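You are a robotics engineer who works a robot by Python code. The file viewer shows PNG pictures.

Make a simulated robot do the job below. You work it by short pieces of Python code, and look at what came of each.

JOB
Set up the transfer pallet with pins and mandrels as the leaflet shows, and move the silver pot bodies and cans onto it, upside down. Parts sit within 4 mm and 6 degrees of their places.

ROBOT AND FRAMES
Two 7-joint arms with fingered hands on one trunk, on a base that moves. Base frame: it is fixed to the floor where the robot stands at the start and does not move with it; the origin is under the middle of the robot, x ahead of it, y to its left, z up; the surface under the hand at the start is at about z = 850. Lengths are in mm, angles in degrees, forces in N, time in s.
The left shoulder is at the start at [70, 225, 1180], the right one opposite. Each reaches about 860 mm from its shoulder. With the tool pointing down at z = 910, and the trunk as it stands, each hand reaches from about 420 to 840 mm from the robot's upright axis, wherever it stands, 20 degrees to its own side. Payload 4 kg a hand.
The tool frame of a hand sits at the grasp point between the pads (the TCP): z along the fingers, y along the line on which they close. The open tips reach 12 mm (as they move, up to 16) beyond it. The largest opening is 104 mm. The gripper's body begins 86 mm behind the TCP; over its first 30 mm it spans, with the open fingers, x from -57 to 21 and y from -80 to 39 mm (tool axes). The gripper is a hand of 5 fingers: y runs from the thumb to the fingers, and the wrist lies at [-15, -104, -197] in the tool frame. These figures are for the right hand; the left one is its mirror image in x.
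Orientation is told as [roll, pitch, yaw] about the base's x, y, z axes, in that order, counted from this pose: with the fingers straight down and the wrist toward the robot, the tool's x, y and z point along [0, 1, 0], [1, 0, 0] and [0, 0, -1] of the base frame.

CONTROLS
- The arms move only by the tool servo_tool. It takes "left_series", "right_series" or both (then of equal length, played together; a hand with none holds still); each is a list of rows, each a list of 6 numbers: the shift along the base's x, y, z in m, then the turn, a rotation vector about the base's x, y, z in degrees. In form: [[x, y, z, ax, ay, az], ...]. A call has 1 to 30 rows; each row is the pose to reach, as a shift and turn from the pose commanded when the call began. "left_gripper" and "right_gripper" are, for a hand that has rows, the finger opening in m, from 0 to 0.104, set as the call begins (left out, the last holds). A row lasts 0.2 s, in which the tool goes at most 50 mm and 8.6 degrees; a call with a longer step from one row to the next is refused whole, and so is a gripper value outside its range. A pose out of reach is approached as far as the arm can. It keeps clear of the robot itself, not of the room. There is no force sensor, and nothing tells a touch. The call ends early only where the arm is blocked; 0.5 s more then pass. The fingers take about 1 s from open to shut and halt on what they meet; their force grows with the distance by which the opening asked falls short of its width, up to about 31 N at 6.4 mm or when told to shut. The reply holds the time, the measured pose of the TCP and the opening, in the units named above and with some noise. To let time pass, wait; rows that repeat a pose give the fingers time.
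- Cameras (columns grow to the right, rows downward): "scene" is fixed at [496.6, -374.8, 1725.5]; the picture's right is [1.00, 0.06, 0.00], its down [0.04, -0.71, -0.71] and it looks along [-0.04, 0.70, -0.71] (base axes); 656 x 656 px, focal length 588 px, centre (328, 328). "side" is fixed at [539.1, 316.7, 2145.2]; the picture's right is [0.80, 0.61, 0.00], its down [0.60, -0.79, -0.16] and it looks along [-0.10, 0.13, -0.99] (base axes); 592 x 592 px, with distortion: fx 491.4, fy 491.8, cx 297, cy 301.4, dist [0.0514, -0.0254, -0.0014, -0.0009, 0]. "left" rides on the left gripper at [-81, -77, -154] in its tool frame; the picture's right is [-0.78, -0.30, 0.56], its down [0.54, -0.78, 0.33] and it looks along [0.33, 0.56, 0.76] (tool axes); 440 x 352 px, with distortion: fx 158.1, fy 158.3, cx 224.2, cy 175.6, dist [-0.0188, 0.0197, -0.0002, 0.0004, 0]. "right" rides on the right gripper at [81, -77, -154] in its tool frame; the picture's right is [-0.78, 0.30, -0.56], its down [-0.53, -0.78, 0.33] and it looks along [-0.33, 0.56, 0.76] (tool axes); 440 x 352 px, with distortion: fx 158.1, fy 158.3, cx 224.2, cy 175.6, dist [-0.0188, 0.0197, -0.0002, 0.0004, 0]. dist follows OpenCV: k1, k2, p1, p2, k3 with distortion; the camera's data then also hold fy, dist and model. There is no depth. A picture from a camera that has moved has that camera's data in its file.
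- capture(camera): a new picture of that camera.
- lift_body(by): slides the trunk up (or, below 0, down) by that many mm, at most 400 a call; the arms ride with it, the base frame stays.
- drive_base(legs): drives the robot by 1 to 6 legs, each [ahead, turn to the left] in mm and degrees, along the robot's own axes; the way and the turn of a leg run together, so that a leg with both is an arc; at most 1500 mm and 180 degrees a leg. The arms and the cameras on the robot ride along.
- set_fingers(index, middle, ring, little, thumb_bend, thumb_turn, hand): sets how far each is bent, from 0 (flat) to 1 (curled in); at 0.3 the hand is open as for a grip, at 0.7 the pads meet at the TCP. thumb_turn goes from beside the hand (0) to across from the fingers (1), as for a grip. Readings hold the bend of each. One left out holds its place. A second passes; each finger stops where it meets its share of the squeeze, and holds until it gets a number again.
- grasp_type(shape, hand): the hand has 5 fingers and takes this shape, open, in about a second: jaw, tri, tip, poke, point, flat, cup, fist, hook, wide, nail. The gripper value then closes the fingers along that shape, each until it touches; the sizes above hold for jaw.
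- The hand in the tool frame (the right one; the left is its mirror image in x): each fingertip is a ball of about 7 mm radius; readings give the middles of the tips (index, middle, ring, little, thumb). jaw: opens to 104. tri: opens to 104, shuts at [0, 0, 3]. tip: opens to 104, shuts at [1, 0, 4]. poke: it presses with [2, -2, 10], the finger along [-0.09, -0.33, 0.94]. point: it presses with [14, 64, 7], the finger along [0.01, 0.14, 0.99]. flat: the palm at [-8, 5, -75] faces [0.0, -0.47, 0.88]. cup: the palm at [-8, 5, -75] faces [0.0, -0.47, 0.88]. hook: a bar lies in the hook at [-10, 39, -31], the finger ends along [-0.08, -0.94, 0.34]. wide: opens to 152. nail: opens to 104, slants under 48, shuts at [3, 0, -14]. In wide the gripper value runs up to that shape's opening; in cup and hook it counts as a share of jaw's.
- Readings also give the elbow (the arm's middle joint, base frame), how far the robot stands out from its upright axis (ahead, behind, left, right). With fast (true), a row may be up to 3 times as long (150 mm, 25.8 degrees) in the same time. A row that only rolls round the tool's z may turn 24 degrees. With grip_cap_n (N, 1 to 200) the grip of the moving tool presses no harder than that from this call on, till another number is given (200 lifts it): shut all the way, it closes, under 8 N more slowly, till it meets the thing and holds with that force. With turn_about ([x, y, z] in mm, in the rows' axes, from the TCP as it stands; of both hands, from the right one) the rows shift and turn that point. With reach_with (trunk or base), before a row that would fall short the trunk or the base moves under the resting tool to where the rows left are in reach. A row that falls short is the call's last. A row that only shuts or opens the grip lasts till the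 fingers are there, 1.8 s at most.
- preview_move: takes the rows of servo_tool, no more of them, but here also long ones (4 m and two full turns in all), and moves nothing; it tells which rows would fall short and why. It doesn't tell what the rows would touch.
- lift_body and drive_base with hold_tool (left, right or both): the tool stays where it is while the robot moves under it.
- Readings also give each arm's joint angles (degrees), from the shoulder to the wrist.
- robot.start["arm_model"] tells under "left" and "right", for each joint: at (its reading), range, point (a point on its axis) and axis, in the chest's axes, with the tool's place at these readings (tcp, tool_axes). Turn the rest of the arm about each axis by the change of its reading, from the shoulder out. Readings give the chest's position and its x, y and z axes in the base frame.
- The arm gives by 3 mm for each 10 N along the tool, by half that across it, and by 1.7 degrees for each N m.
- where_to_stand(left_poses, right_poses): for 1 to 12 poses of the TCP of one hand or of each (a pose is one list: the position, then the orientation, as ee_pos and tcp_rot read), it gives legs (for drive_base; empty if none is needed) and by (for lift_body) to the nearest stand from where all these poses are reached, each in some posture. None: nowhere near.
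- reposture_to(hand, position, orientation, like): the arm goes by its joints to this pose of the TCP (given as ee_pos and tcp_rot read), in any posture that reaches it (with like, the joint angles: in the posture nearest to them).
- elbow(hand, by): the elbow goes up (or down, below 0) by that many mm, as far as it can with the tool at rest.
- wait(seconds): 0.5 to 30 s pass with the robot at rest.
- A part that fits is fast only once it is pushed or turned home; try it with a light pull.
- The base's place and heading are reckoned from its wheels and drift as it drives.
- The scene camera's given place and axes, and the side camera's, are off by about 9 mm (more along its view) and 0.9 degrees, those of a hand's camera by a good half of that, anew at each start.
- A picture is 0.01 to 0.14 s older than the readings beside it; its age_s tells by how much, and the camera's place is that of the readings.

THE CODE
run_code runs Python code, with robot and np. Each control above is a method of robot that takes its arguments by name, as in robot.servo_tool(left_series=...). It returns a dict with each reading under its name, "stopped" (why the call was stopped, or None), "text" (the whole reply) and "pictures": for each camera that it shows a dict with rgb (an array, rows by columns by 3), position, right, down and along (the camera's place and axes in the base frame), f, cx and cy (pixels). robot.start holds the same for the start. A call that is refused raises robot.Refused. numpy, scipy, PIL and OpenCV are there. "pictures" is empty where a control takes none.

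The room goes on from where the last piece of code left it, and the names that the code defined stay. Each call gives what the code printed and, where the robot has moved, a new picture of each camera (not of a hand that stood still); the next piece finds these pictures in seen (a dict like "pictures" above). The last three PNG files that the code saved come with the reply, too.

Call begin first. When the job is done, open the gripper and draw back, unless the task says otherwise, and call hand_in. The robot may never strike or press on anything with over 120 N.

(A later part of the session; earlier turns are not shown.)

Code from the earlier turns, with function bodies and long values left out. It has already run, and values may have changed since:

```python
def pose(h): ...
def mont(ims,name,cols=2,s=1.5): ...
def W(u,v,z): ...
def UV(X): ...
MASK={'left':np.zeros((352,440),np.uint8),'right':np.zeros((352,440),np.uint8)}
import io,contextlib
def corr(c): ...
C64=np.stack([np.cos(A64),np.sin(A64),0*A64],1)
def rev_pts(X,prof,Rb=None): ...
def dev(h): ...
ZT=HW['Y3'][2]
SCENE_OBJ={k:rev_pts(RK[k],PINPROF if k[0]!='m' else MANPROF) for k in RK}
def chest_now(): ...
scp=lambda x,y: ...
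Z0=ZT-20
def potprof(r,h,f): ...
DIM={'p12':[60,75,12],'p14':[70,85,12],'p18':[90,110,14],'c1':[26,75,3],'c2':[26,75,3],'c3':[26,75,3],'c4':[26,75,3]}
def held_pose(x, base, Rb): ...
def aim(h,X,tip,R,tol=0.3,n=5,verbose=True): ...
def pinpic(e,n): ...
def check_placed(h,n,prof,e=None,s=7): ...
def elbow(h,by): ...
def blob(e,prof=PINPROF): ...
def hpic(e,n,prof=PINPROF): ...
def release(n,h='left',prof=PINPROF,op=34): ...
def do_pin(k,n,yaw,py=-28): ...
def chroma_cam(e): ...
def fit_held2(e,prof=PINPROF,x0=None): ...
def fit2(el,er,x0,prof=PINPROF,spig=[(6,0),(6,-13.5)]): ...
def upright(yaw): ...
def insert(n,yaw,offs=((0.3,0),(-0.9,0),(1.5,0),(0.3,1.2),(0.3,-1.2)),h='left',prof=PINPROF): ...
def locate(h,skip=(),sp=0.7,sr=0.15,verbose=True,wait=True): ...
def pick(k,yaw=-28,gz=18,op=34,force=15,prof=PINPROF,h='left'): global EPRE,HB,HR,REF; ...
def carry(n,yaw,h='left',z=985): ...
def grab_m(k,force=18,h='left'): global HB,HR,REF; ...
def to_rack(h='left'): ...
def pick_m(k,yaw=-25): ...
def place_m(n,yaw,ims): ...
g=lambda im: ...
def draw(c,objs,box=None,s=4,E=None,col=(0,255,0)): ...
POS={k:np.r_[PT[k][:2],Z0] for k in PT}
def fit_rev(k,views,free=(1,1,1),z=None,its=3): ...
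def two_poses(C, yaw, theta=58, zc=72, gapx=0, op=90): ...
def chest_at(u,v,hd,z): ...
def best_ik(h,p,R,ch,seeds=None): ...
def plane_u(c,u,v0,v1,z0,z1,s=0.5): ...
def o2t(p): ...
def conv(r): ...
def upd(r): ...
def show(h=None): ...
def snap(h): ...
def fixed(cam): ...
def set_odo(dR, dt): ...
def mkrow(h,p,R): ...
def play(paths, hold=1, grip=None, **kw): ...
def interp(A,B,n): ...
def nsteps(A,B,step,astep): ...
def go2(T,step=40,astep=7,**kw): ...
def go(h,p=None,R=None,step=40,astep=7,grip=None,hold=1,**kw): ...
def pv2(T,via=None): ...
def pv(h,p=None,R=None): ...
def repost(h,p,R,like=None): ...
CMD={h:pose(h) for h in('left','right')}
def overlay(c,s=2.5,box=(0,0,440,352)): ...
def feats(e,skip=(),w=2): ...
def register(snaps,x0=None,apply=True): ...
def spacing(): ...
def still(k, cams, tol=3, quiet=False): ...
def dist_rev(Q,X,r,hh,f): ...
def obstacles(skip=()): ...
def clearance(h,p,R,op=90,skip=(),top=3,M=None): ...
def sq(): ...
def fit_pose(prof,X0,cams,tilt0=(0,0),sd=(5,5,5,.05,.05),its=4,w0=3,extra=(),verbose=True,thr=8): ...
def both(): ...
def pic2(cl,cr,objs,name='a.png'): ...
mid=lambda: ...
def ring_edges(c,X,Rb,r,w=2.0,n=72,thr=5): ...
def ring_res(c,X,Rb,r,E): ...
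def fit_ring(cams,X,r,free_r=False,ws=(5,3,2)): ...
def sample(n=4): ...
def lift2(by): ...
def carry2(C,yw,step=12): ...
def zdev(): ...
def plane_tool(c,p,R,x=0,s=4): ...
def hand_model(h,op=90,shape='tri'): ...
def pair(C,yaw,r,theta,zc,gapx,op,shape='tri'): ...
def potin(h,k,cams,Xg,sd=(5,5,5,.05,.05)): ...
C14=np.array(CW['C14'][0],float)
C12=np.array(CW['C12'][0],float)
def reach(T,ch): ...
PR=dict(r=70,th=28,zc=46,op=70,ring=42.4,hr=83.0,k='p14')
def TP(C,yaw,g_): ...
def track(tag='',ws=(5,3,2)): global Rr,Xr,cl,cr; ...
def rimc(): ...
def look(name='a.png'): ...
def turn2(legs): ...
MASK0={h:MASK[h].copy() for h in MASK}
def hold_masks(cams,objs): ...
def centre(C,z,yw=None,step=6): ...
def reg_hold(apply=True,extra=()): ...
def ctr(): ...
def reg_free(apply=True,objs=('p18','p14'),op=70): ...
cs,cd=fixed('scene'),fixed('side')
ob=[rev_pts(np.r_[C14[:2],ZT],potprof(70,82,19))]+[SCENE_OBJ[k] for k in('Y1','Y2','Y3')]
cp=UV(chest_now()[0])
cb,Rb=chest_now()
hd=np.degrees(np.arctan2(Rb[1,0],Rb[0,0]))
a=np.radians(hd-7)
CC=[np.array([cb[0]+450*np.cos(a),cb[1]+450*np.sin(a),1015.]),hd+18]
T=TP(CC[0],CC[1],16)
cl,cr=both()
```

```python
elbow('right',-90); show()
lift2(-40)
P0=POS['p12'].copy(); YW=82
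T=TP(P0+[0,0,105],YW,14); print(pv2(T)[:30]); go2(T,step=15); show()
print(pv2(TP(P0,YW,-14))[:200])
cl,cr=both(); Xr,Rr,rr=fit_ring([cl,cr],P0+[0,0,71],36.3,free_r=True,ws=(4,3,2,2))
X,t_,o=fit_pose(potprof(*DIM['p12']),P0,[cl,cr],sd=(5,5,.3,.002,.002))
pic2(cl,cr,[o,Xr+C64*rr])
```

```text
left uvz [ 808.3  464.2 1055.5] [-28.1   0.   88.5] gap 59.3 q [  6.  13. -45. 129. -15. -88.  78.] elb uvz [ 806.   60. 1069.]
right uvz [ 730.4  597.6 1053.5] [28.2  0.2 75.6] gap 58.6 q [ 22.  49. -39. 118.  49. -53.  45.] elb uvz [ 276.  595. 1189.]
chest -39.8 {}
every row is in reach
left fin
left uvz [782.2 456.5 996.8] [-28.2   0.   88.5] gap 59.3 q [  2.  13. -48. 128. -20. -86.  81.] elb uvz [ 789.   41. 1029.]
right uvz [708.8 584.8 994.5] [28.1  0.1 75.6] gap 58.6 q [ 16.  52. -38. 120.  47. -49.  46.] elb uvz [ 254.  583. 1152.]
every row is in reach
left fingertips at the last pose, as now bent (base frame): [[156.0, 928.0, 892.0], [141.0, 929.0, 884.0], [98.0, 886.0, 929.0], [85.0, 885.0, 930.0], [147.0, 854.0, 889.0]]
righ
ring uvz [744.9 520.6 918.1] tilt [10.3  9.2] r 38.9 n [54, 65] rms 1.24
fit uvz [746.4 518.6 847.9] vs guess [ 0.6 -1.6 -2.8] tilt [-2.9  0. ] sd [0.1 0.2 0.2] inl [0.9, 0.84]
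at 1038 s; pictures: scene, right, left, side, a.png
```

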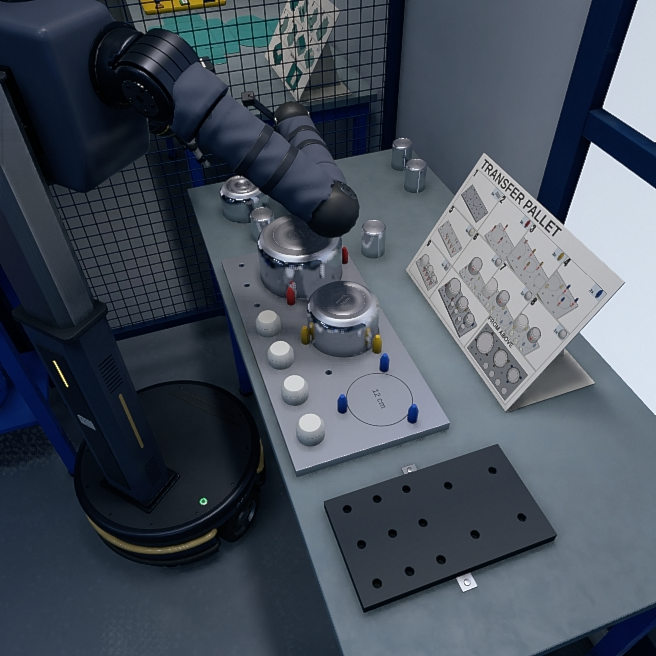

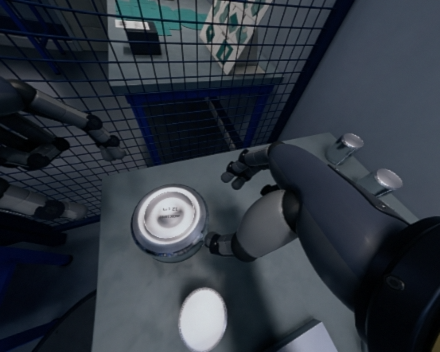

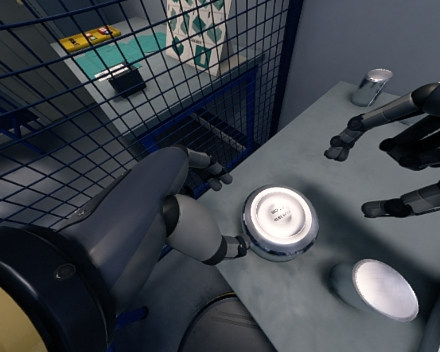

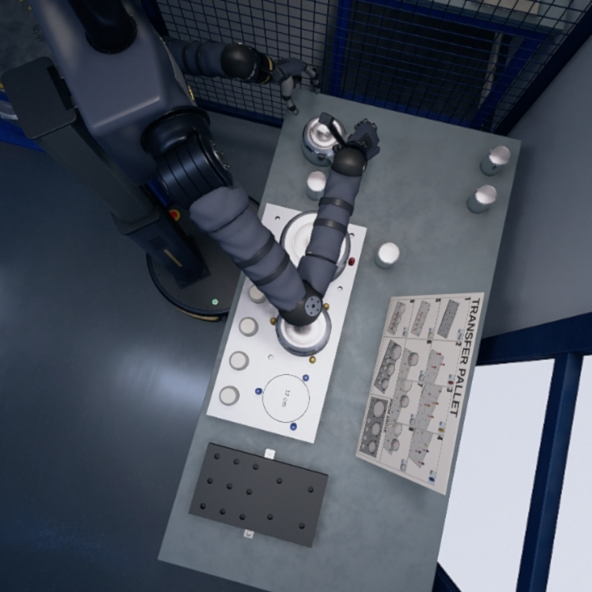

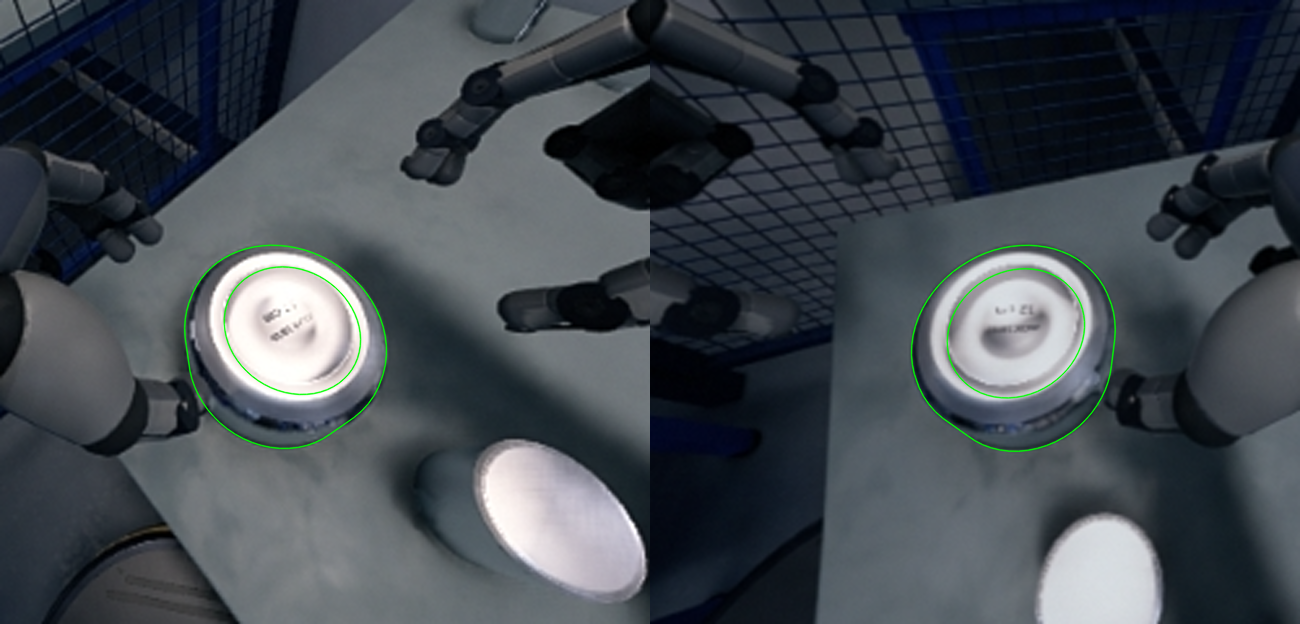

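```python
P0=W(746,519.8,Z0)
for dz in (70,50,32,16,0):
    go2(TP(P0+[0,0,dz],YW,10),step=10)
    a,b=dev('left'),dev('right'); print(dz,a,b)
    if max(a[2],b[2])>5: break
cl,cr=both(); Xr,Rr,rr=fit_ring([cl,cr],P0+[0,0,71],36.3,free_r=True,ws=(4,3,2,2))
o=rev_pts(P0,potprof(*DIM['p12'])); pic2(cl,cr,[o,Xr+(C64*rr)@Rr.T]); show()
print([clearance(h,*pose(h),60,skip=('p12',),top=2) for h in CMD])
```

```text
70 [-0.3  0.7 -0.5 -0.  -0.1 -0. ] [-0.3  2.3 -0.7 -0.   0.2  0.1]
50 [-0.3 -0.6 -0.4 -0.  -0.1 -0. ] [-0.8  2.9 -0.4 -0.1  0.1  0.1]
32 [-0.1  1.5  1.4 -0.  -0.1 -0. ] [ 0.4  2.2 -0.8 -0.   0.2  0.1]
16 [ 2.3  2.4  0.8 -0.  -0.2 -0. ] [-0.1  1.5  0.  -0.   0.2  0.1]
0 [ 0.8  3.4 -1.  -0.  -0.1 -0. ] [ 0.4  2.1 -1.1 -0.   0.2  0.1]
ring uvz [749.5 520.1 922.8] tilt [ 1.6 -0. ] r 36.3 n [67, 72] rms 0.76
left uvz [784.6 460.4 890. ] [-28.2   0.   88.5] gap 59.3 q [ -2.  15. -49. 112. -24. -67.  90.] elb uvz [ 781.   13. 1028.]
right uvz [711.4 581.8 889.4] [28.1  0.1 75.6] gap 58.6 q [ 11.  45. -43. 106.  42. -37.  39.] elb uvz [ 262.  552. 1116.]
[[('c1', 127), ('R2', 223)], [('c1', 26), ('p18', 49)]]
at 1044 s; pictures: scene, right, left, side, a.png
```

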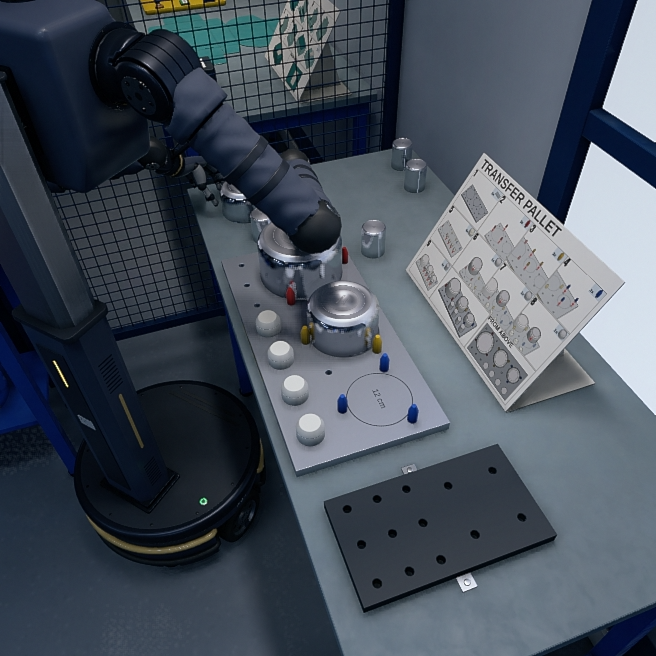

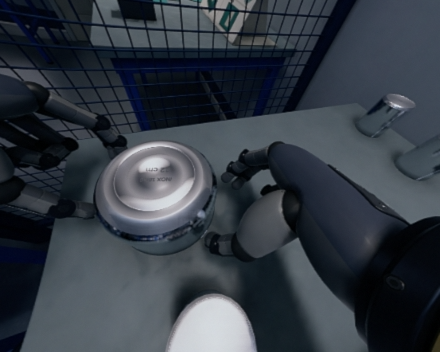

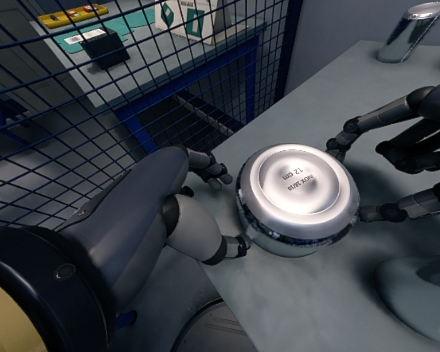

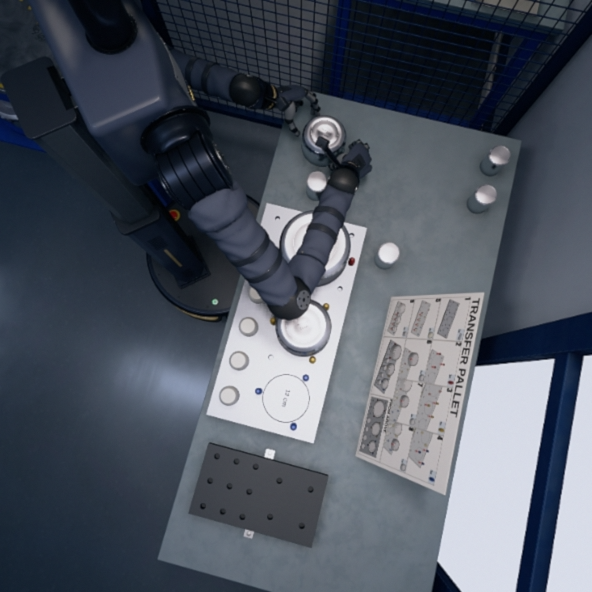

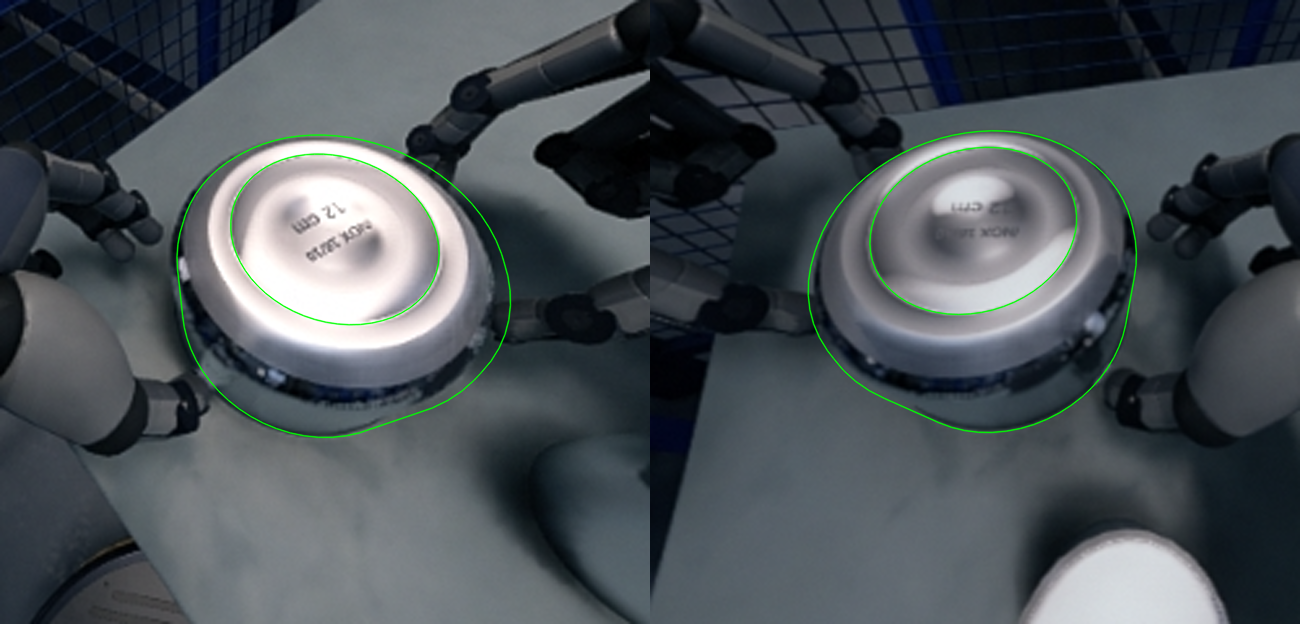

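```python
P0=W(747,519,Z0); PR['hr']=71.5
for gx in (4,0,-4,-8,-11):
    with contextlib.redirect_stdout(io.StringIO()): go2(TP(P0,YW,gx),step=2.5,hold=2)
    print(gx,end=' '); sq()
GX=gx; CC=[P0.copy(),YW]
cl,cr=both(); Xr,Rr,_=fit_ring([cl,cr],Xr,36.3,ws=(4,3,2)); RINGOFF=Xr-mid(); print(RINGOFF)
if spacing()>12:
    lift2(13); CC[0]=CC[0]+[0,0,13]; track('13 up'); sq()
    upd(robot.wait(seconds=2)); track('later')
look()
```

```text
4 spread -2.7 [ 2.2 -0.1  0.4 -0.  -0.1 -0. ] [-0.3  1.   0.6 -0.   0.2  0. ]
    left [-8.2, 37.1, 3.8] [8.1, 37.4, 3.9] [0.3, -38.3, 3.0]
    right [9.2, 37.0, 4.2] [-9.4, 37.3, 4.3] [-0.2, -38.2, 2.3]
0 spread -0.9 [ 1.4  1.   2.6 -0.  -0.1 -0.1] [ 0.4  1.9 -1.5 -0.1  0.1  0.1]
    left [-8.2, 37.1, 3.8] [8.1, 37.4, 3.9] [0.7, -37.0, 3.4]
    right [9.2, 37.0, 4.2] [-9.4, 37.3, 4.3] [-0.2, -38.2, 2.3]
-4 spread 3.8 [-0.6  1.6  1.8  0.1 -0.  -0. ] [ 3.2  1.6  0.8 -0.  -0.   0.1]
    left [-8.9, 38.1, 4.0] [8.1, 37.4, 3.9] [0.9, -39.0, 3.3]
    right [7.4, 37.4, 4.1] [-8.6, 35.1, 4.3] [-2.0, -37.6, 2.9]
-8 spread 8.9 [-3.3  3.   2.4  0.1  0.2  0.2] [ 5.5  1.5  0.6  0.  -0.2 -0.2]
    left [-7.4, 35.4, 4.1] [8.7, 29.9, 3.5] [5.0, -33.3, 1.9]
    right [6.0, 32.7, 4.3] [-9.5, 29.9, 3.7] [-4.1, -32.0, 2.3]
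-11 spread 12.9 [-5.8  2.1  1.5  0.2  0.5  0.3] [ 7.1  1.5  0.2 -0.1 -0.4 -0.4]
    left [-6.9, 34.1, 3.5] [8.7, 30.9, 3.7] [5.7, -33.6, 3.4]
    right [6.0, 32.7, 4.3] [-9.5, 29.9, 3.7] [-4.8, -33.4, 2.4]
ring uvz [748.6 520.  922.6] tilt [ 2. -0.] r 36.3 n [72, 72] rms 1.05
[-0.23768141  0.70276291 31.17413706]
chest 10.4 {}
ring uvz [749.5 519.6 932.5] tilt [ 2.4 -0.6] r 36.3 n [71, 72] rms 0.95
13 up in hands [ 1.4 -1.  30.4] spread 13.3
spread 13.3 [-5.3  4.  -1.8  0.1  0.6  0.3] [ 7.6  0.6 -1.1 -0.2 -0.4 -0.4]
    left [-6.7, 35.2, 3.7] [8.7, 30.9, 3.7] [5.5, -34.1, 3.3]
    right [6.8, 34.4, 4.2] [-9.5, 29.9, 3.7] [-4.8, -33.4, 2.4]
ring uvz [749.5 519.9 932.3] tilt [ 2.5 -0.6] r 36.3 n [72, 72] rms 0.9
later in hands [ 1.4 -0.9 30.3] spread 13.3
at 1054 s; pictures: scene, right, left, side, a.png
```

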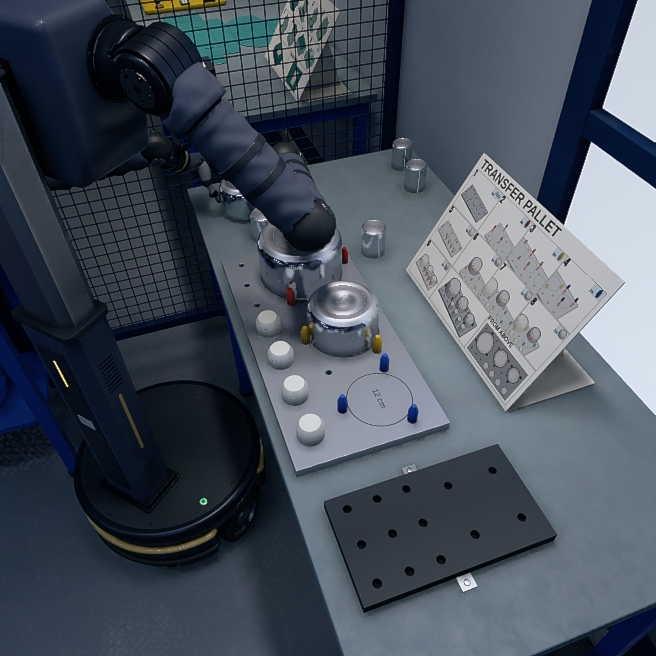

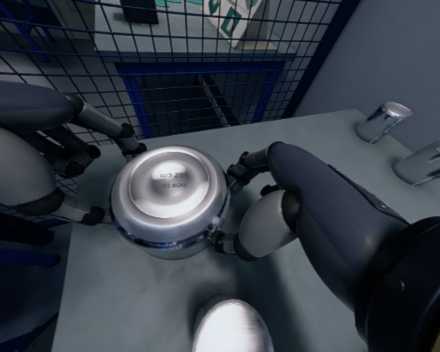

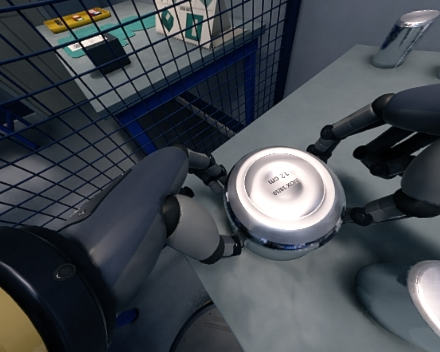

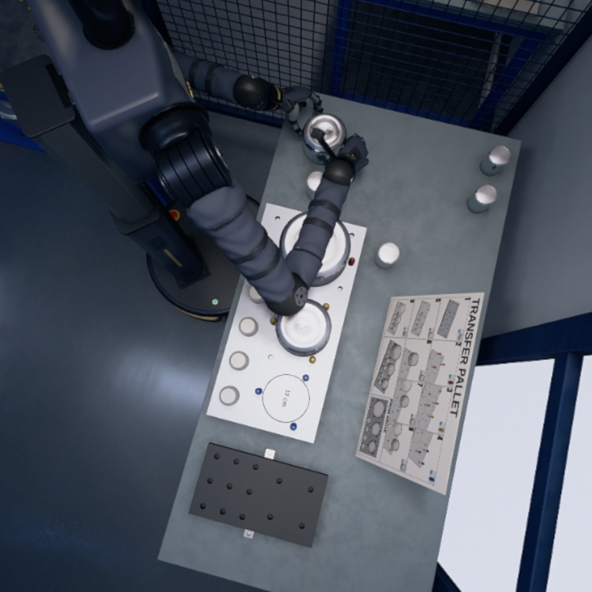

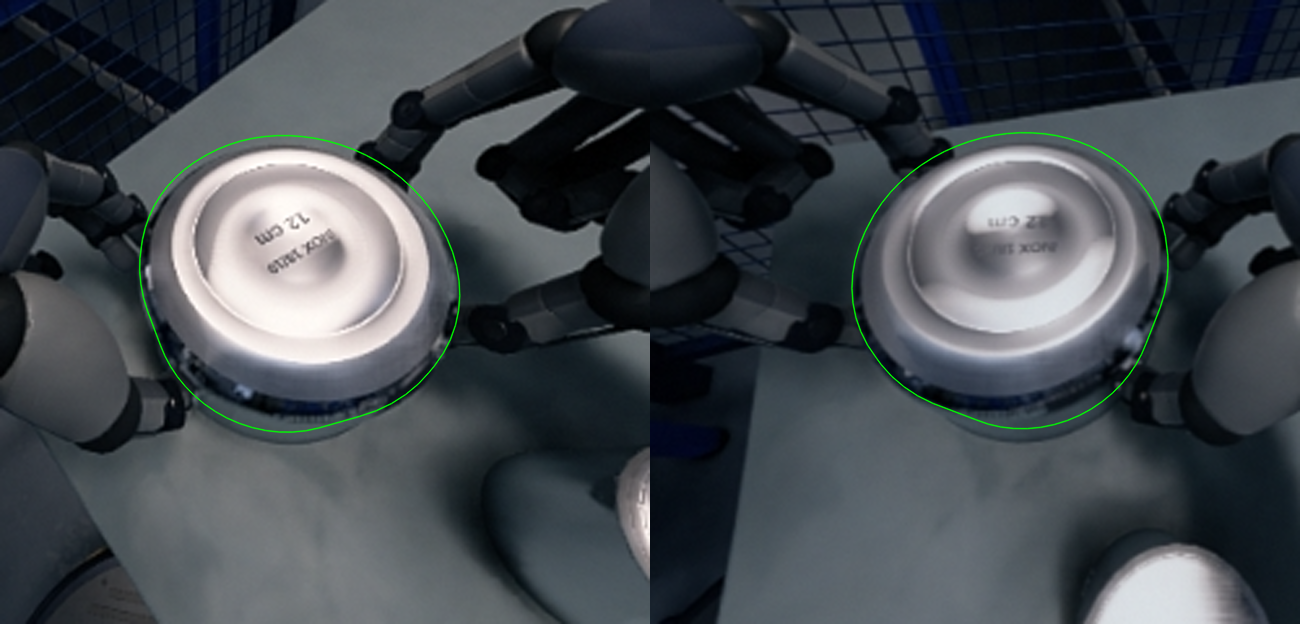

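```python
GX=-12
cb,Rb=chest_now(); hd=np.degrees(np.arctan2(Rb[1,0],Rb[0,0])); print(hd,cb[2])
a=np.radians(hd-12); Ct=np.array([cb[0]+560*np.cos(a),cb[1]+560*np.sin(a),Z0+72]); print(UV(Ct),pv2(TP(Ct,hd+10,GX))[:30])
carry2(CC[0]*0.6+Ct*0.4,CC[1]*0.6+(hd+10)*0.4,step=8); track('a')
assert abs((Xr-mid())[2]-31)<4 and spacing()>10
carry2(Ct,hd+10,step=8); track('b'); sq()
assert abs((Xr-mid())[2]-31)<4 and spacing()>10
lift2(78); CC[0]=CC[0]+[0,0,78]; track('high'); show(); print(UV(rimc()).round(1)); look()
```

```text
64.02943864800127 1361.5999999999997
[790.55779598 647.54747432 922.7813172 ] every row is in reach
left fin
ring uvz [767.6 571.4 958.1] tilt [ 1.2 -0.1] r 36.3 n [70, 72] rms 1.09
a in hands [ 1.5 -0.8 31.1] spread 13.8
ring uvz [795.4 648.3 992.8] tilt [ 1.3 -0.9] r 36.3 n [66, 72] rms 0.86
b in hands [ 2.8 -0.3 30.8] spread 13.0
spread 13.0 [-5.7  5.4 -1.1  0.2  0.4  0.9] [ 6.4  0.5 -0.1 -0.5 -0.4 -0.4]
    left [-5.6, 36.3, 4.0] [8.7, 30.9, 3.7] [4.1, -35.3, 3.1]
    right [5.4, 33.7, 4.0] [-9.5, 29.9, 3.7] [-5.1, -33.9, 0.9]
chest 77.6 {}
ring uvz [ 794.7  648.5 1070.7] tilt [ 1.8 -1.4] r 36.3 n [67, 71] rms 0.79
high in hands [ 2.6 -0.1 30.4] spread 13.1
left uvz [ 826.9  605.3 1040.7] [-27.6  -0.2  81.4] gap 53.8 q [ 22.   4. -46.  94.  -7. -69.  77.] elb uvz [ 823.  164. 1138.]
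right uvz [ 757.2  692.  1040. ] [27.4  0.2 66.9] gap 51.9 q [ 25.  42. -40.  96.  49. -46.  39.] elb uvz [ 313.  594. 1218.]
[796.  651.  999.3]
at 1062 s; pictures: scene, right, left, side, a.png
```

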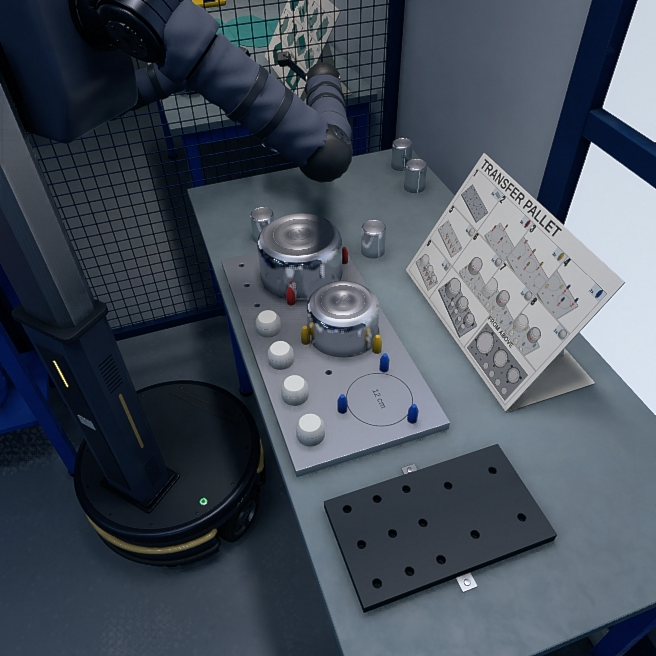

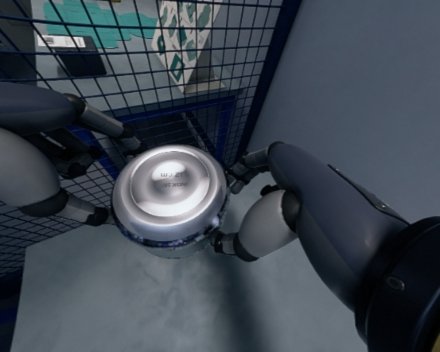

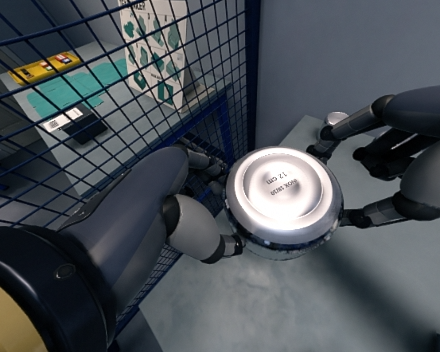

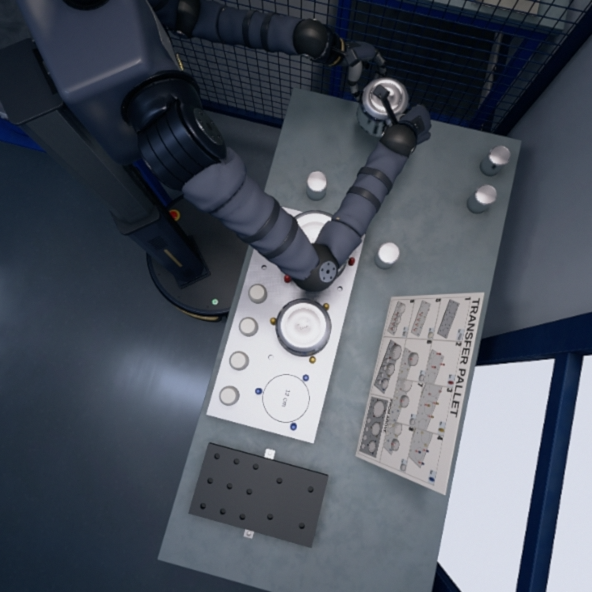

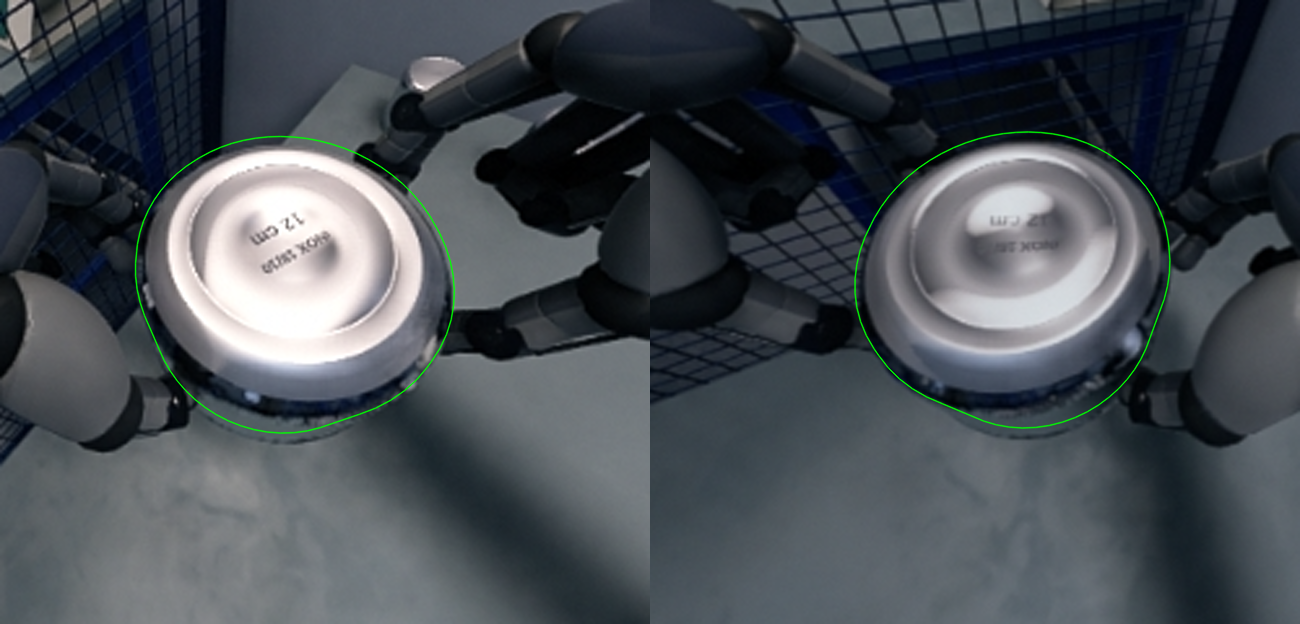

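```python
for a in (-20,-20,-19,-19):
    turn2([[0,a]]); track(str(a))
    assert abs((Xr-mid())[2]-31)<4 and spacing()>9.5
sq(); print(UV(rimc()).round(1),CC[1])
es=reg_hold(apply=False,extra=['p18','p14'])
mont([overlay(e,s=2) for e in es],'a.png',2,1)
```

```text
turned -20.35 chest [ 515.6  160.6 1441.6] dt None None {}
ring uvz [ 607.5  716.  1071.6] tilt [ 0.8 -0.5] r 36.3 n [63, 71] rms 0.96
-20 in hands [ 2.5  0.3 31.3] spread 12.1
turned -20.35 chest [ 516.3  161.1 1442. ] dt None None {}
ring uvz [ 409.3  714.2 1068.9] tilt [ 1.  -2.8] r 36.3 n [64, 70] rms 1.06
-20 in hands [ 2.5  1.7 29.2] spread 13.5
turned -18.66 chest [ 513.5  159.9 1441.7] dt None None {}
ring uvz [ 236.9  651.3 1069.6] tilt [ 0.3 -2.4] r 36.3 n [53, 70] rms 1.01
-19 in hands [ 1.3  2.3 30.2] spread 12.8
turned -18.78 chest [ 514.4  159.8 1442.2] dt None None {}
ring uvz [  93.9  535.4 1069.9] tilt [-1.3 -2. ] r 36.3 n [70, 48] rms 0.84
-19 in hands [-0.1  2.5 29.9] spread 11.6
spread 11.6 [ 5.7  6.2 -1.3  0.6  0.1  0.8] [ 3.7 -5.3  0.1 -0.6  0.2 -0.7]
    left [-5.6, 36.3, 4.0] [8.7, 30.9, 3.7] [4.1, -35.3, 3.1]
    right [5.6, 35.4, 4.4] [-9.5, 29.9, 3.7] [-5.1, -33.9, 0.9]
[ 91.4 537.1 998.5] -4.110460172948567
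odo shift [-1.   -3.89] turn -0.67 sd [0.65 0.71] 0.21
   left [ 0. -0. -0.] [-0.01 -0.02 -0.  ] 0 0 2
   right [-0.   0.   5.8] [0.03 0.02 0.  ] 0 0 1
at 1072 s; pictures: scene, right, left, side, a.png
```

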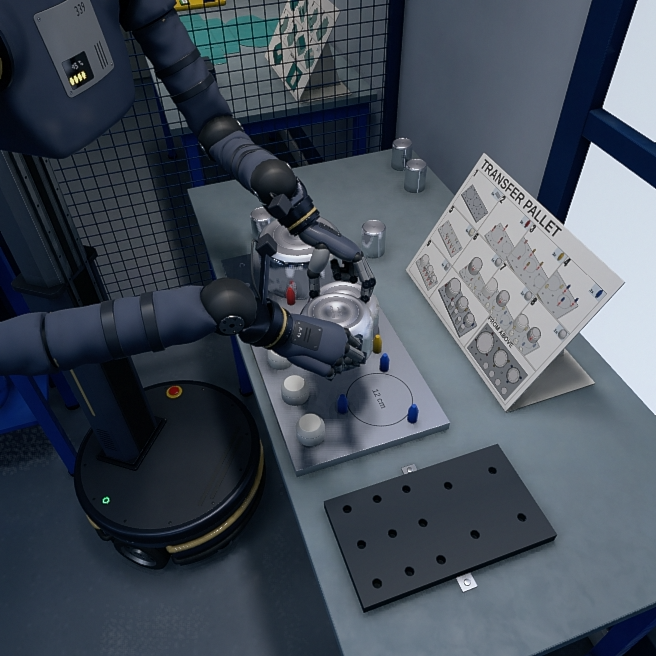

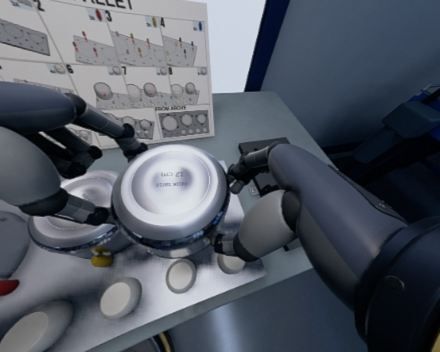

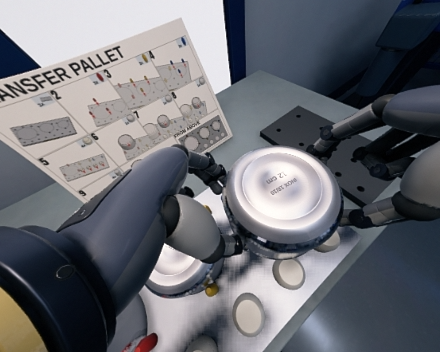

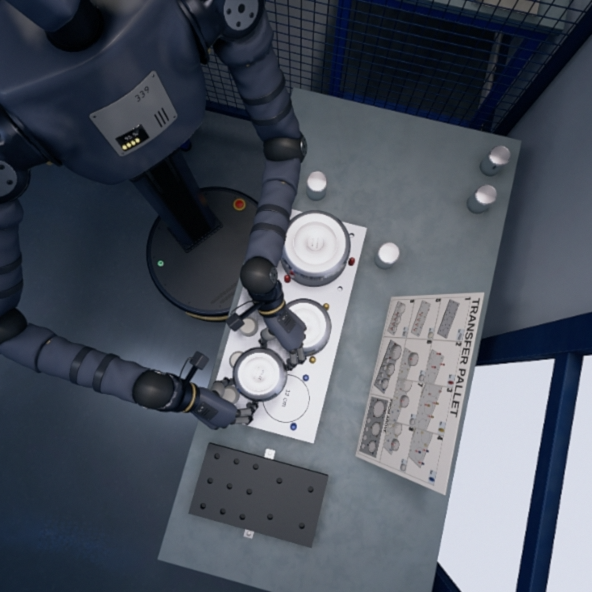

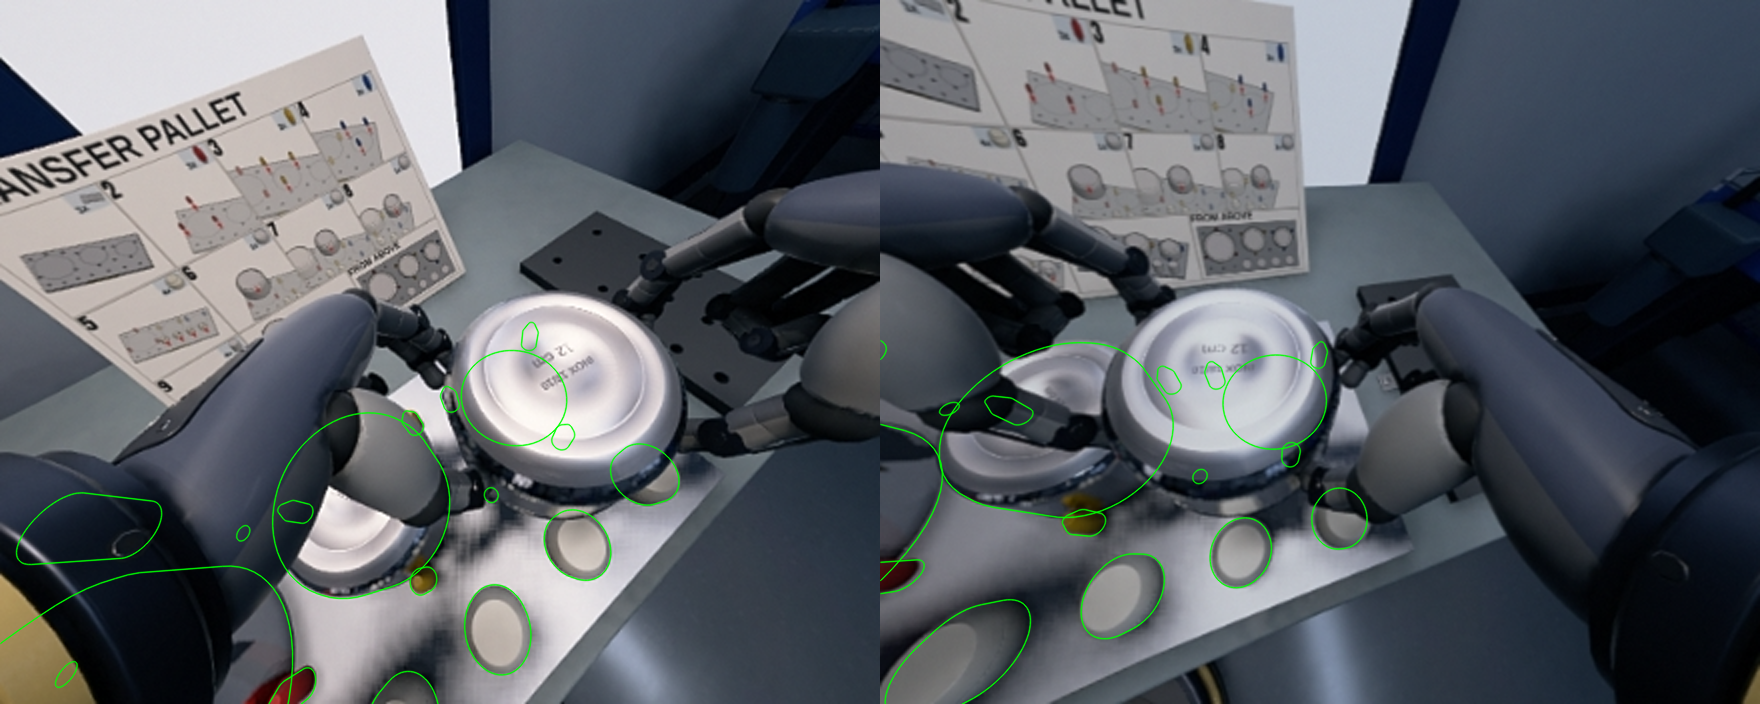

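```python
GX=-12.7
Ct=np.r_[CC[0][:2]+(C12-mid())[:2],CC[0][2]-8]; print(pv2(TP(Ct,-10,GX))[:30])
carry2(Ct,-10,step=8); track('over'); sq()
lift2(-45); CC[0]=CC[0]+[0,0,-45]; track('lower'); print(UV(rimc()).round(1))
print([clearance(h,*pose(h),52,skip=('p12',),top=2) for h in CMD])
es=reg_hold(apply=False,extra=['p18','p14'])
mont([overlay(e,s=2) for e in es]+[overlay(cl,s=2),overlay(cr,s=2)],'a.png',2,1)
```

```text
every row is in reach
left fin
ring uvz [  51.6  600.2 1062.8] tilt [-1.3 -1.8] r 36.3 n [66, 43] rms 1.26
over in hands [ 0.6  2.1 31.1] spread 12.8
spread 12.8 [ 5.2  6.  -0.1  0.7 -0.   1.1] [ 4.1 -6.7 -1.7 -0.4  0.2 -0.6]
    left [-5.6, 36.3, 4.0] [8.7, 30.9, 3.7] [4.1, -35.3, 3.1]
    right [5.6, 35.4, 4.4] [-9.5, 29.9, 3.7] [-5.1, -33.9, 0.9]
chest -43.1 {}
ring uvz [  51.4  600.6 1017.1] tilt [-1.6 -1.8] r 36.3 n [71, 49] rms 1.1
lower in hands [ 0.1  2.5 30.7] spread 13.1
[ 48.7 601.9 945.6]
[[('p14', 59), ('B1', 67)], [('B3', 70), ('B2', 72)]]
odo shift [-2.02 -2.48] turn -0.1 sd [0.55 0.59] 0.13
   left [-0.1 -0.4 -0.7] [ 0.03 -0.08  0.15] 1 0 2
   right [ 0.   0.4 -0.1] [-0.04 -0.02 -0.15] 1 0 1
at 1078 s; pictures: scene, right, left, side, a.png
```

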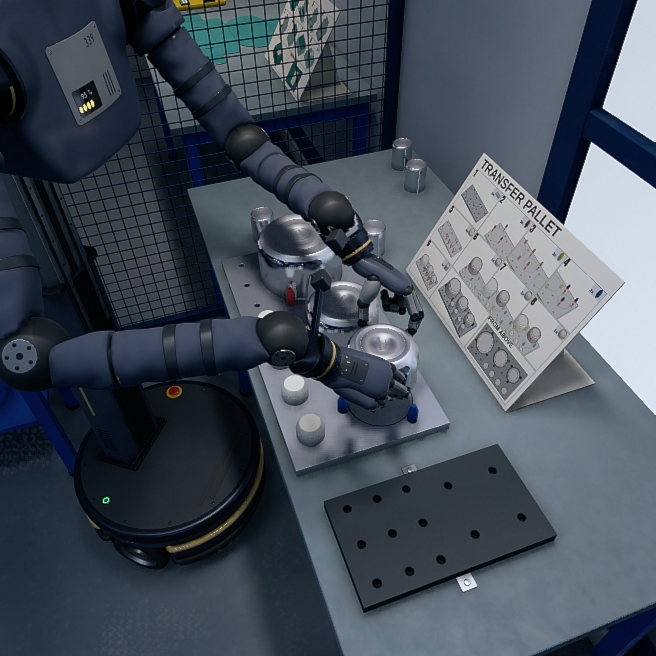

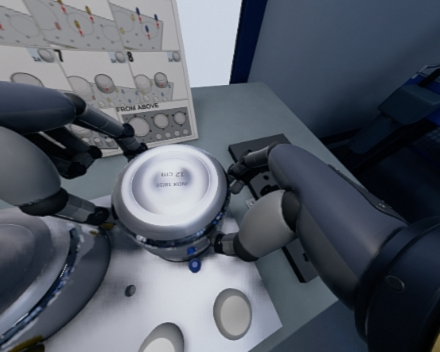

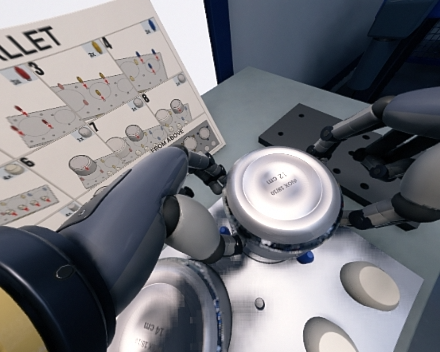

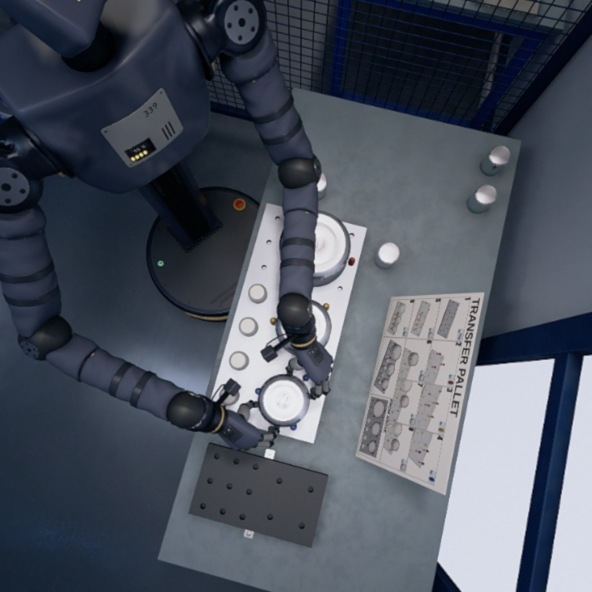

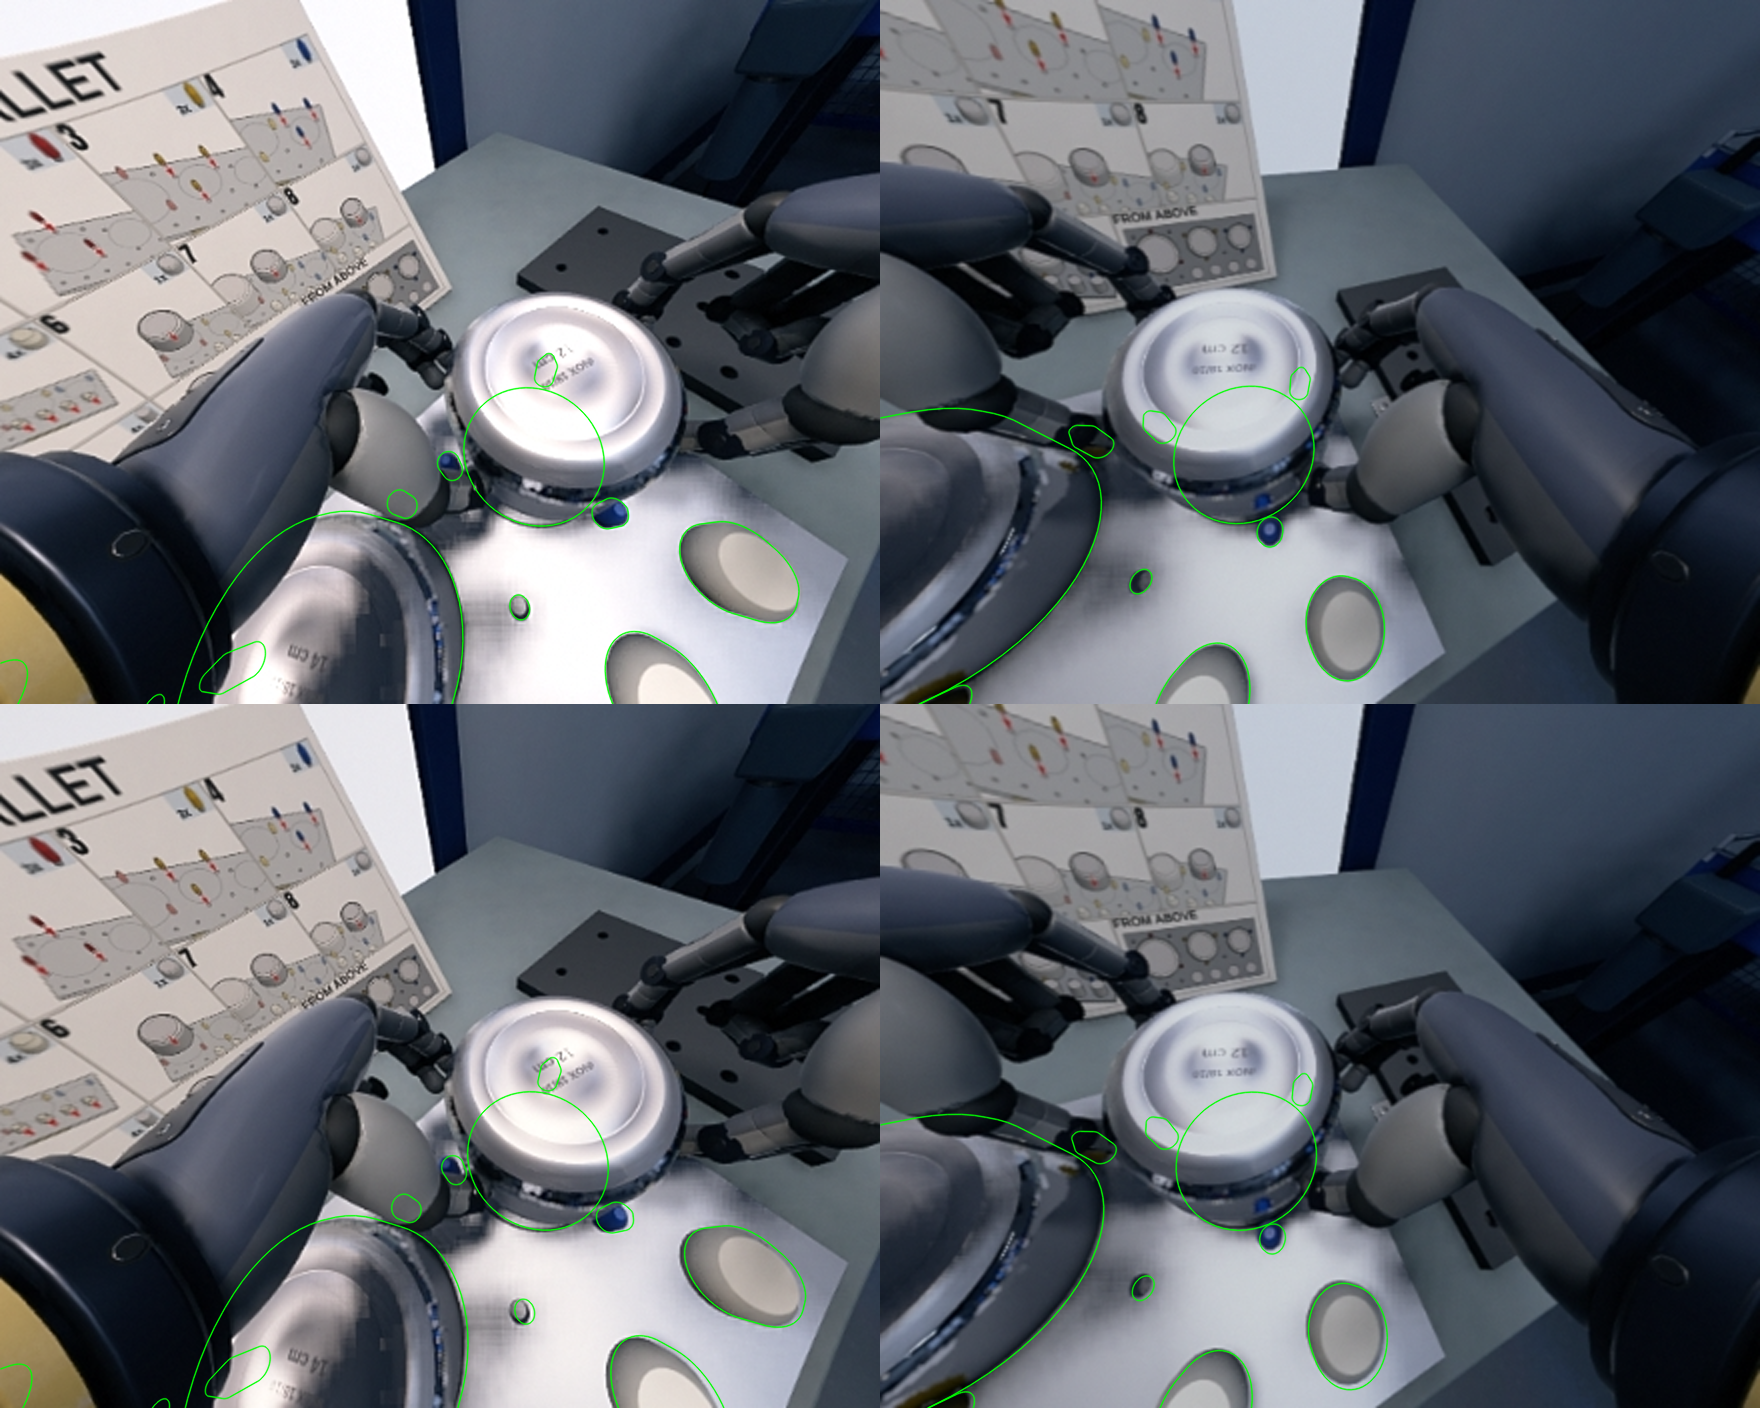

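```python
es=reg_hold(apply=True,extra=['p18','p14']); track('reg')
def ctr(): return (Xr+mid()+RINGOFF*[0,0,1])/2
def rimz(): return mid()[2]+30.8-71.5
d=np.r_[(C12-ctr())[:2],ZT+50-rimz()]; carry2(CC[0]+d,CC[1],step=6); track('50')
es=reg_hold(apply=False,extra=['p18','p14'])
X0=np.r_[ctr()[:2],rimz()]; print('ctr vs circle',UV(X0-C12).round(1))
X,t_,o=fit_pose(potprof(60,71,16),X0,es,sd=(5,5,1,.004,.004),w0=2.5); print('sil vs circle',UV(X-C12).round(1))
cs,cd=fixed('scene'),fixed('side')
X2,t_,o2=fit_pose(potprof(60,71,16),X0,[cs,cd],sd=(5,5,.5,.001,.001),w0=1.5); print('fixed vs circle',UV(X2-C12).round(1))
pins=[SCENE_OBJ[k] for k in('B1','B2','B3')]
mont([draw(e,[o]+pins,box=b,s=3.5) for e,b in zip(es,((200,120,380,290),(80,120,260,290)))]+[draw(cs,[o2]+pins,box=(325,325,435,435),s=5.5),draw(cd,[o2]+pins,box=(240,355,330,445),s=6.6)],'a.png',2,1)
```

```text
odo shift [-1.95 -2.26] turn -0.1 sd [0.55 0.61] 0.13
   left [-0.1 -0.6 -0.7] [ 0.02 -0.06  0.15] 1 0 2
   right [0.1 0.6 0.2] [-0.02 -0.02 -0.16] 1 0 1
ring uvz [  49.5  598.3 1016.7] tilt [-2.2 -1.5] r 36.3 n [71, 45] rms 0.74
reg in hands [ 0.2  2.8 30.3] spread 13.9
ring uvz [ 51.8 600.3 992.1] tilt [-1.7 -1.2] r 36.3 n [72, 43] rms 1.19
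50 in hands [ 0.7  1.8 31.5] spread 12.9
Traceback (most recent call last):
  File "code125", line 5, in <module>
    es=reg_hold(apply=False,extra=['p18','p14'])
  File "code113", line 3, in reg_hold
    es=_reg_hold(apply,extra)
  File "code111", line 15, in reg_hold
    hold_masks([corr(c) for c in sn],[rev_pts(rimc(),potprof(*DIM[PR['k']]),Rr)]+[rev_pts(POS[k],potprof(*DIM[k])) for k in extra])
    ~~~~~~~~~~^^^^^^^^^^^^^^^^^^^^^^^^^^^^^^^^^^^^^^^^^^^^^^^^^^^^^^^^^^^^^^^^^^^^^^^^^^^^^^^^^^^^^^^^^^^^^^^^^^^^^^^^^^^^^^^^^^^^^
  File "code111", line 11, in hold_masks
    if a>-1000 and (hh!=h or r_<15): cv2.circle(m,(int(a),int(b)),int(158*r_/d_*1.2+1),1,-1)
                                     ~~~~~~~~~~^^^^^^^^^^^^^^^^^^^^^^^^^^^^^^^^^^^^^^^^^^^^^
cv2.error: OpenCV(4.12.0) :-1: error: (-5:Bad argument) in function 'circle'
> Overload resolution failed:
>  - Can't parse 'center'. Sequence item with index 0 has a wrong type
>  - Can't parse 'center'. Sequence item with index 0 has a wrong type
at 1081 s; pictures: scene, right, left, side
```

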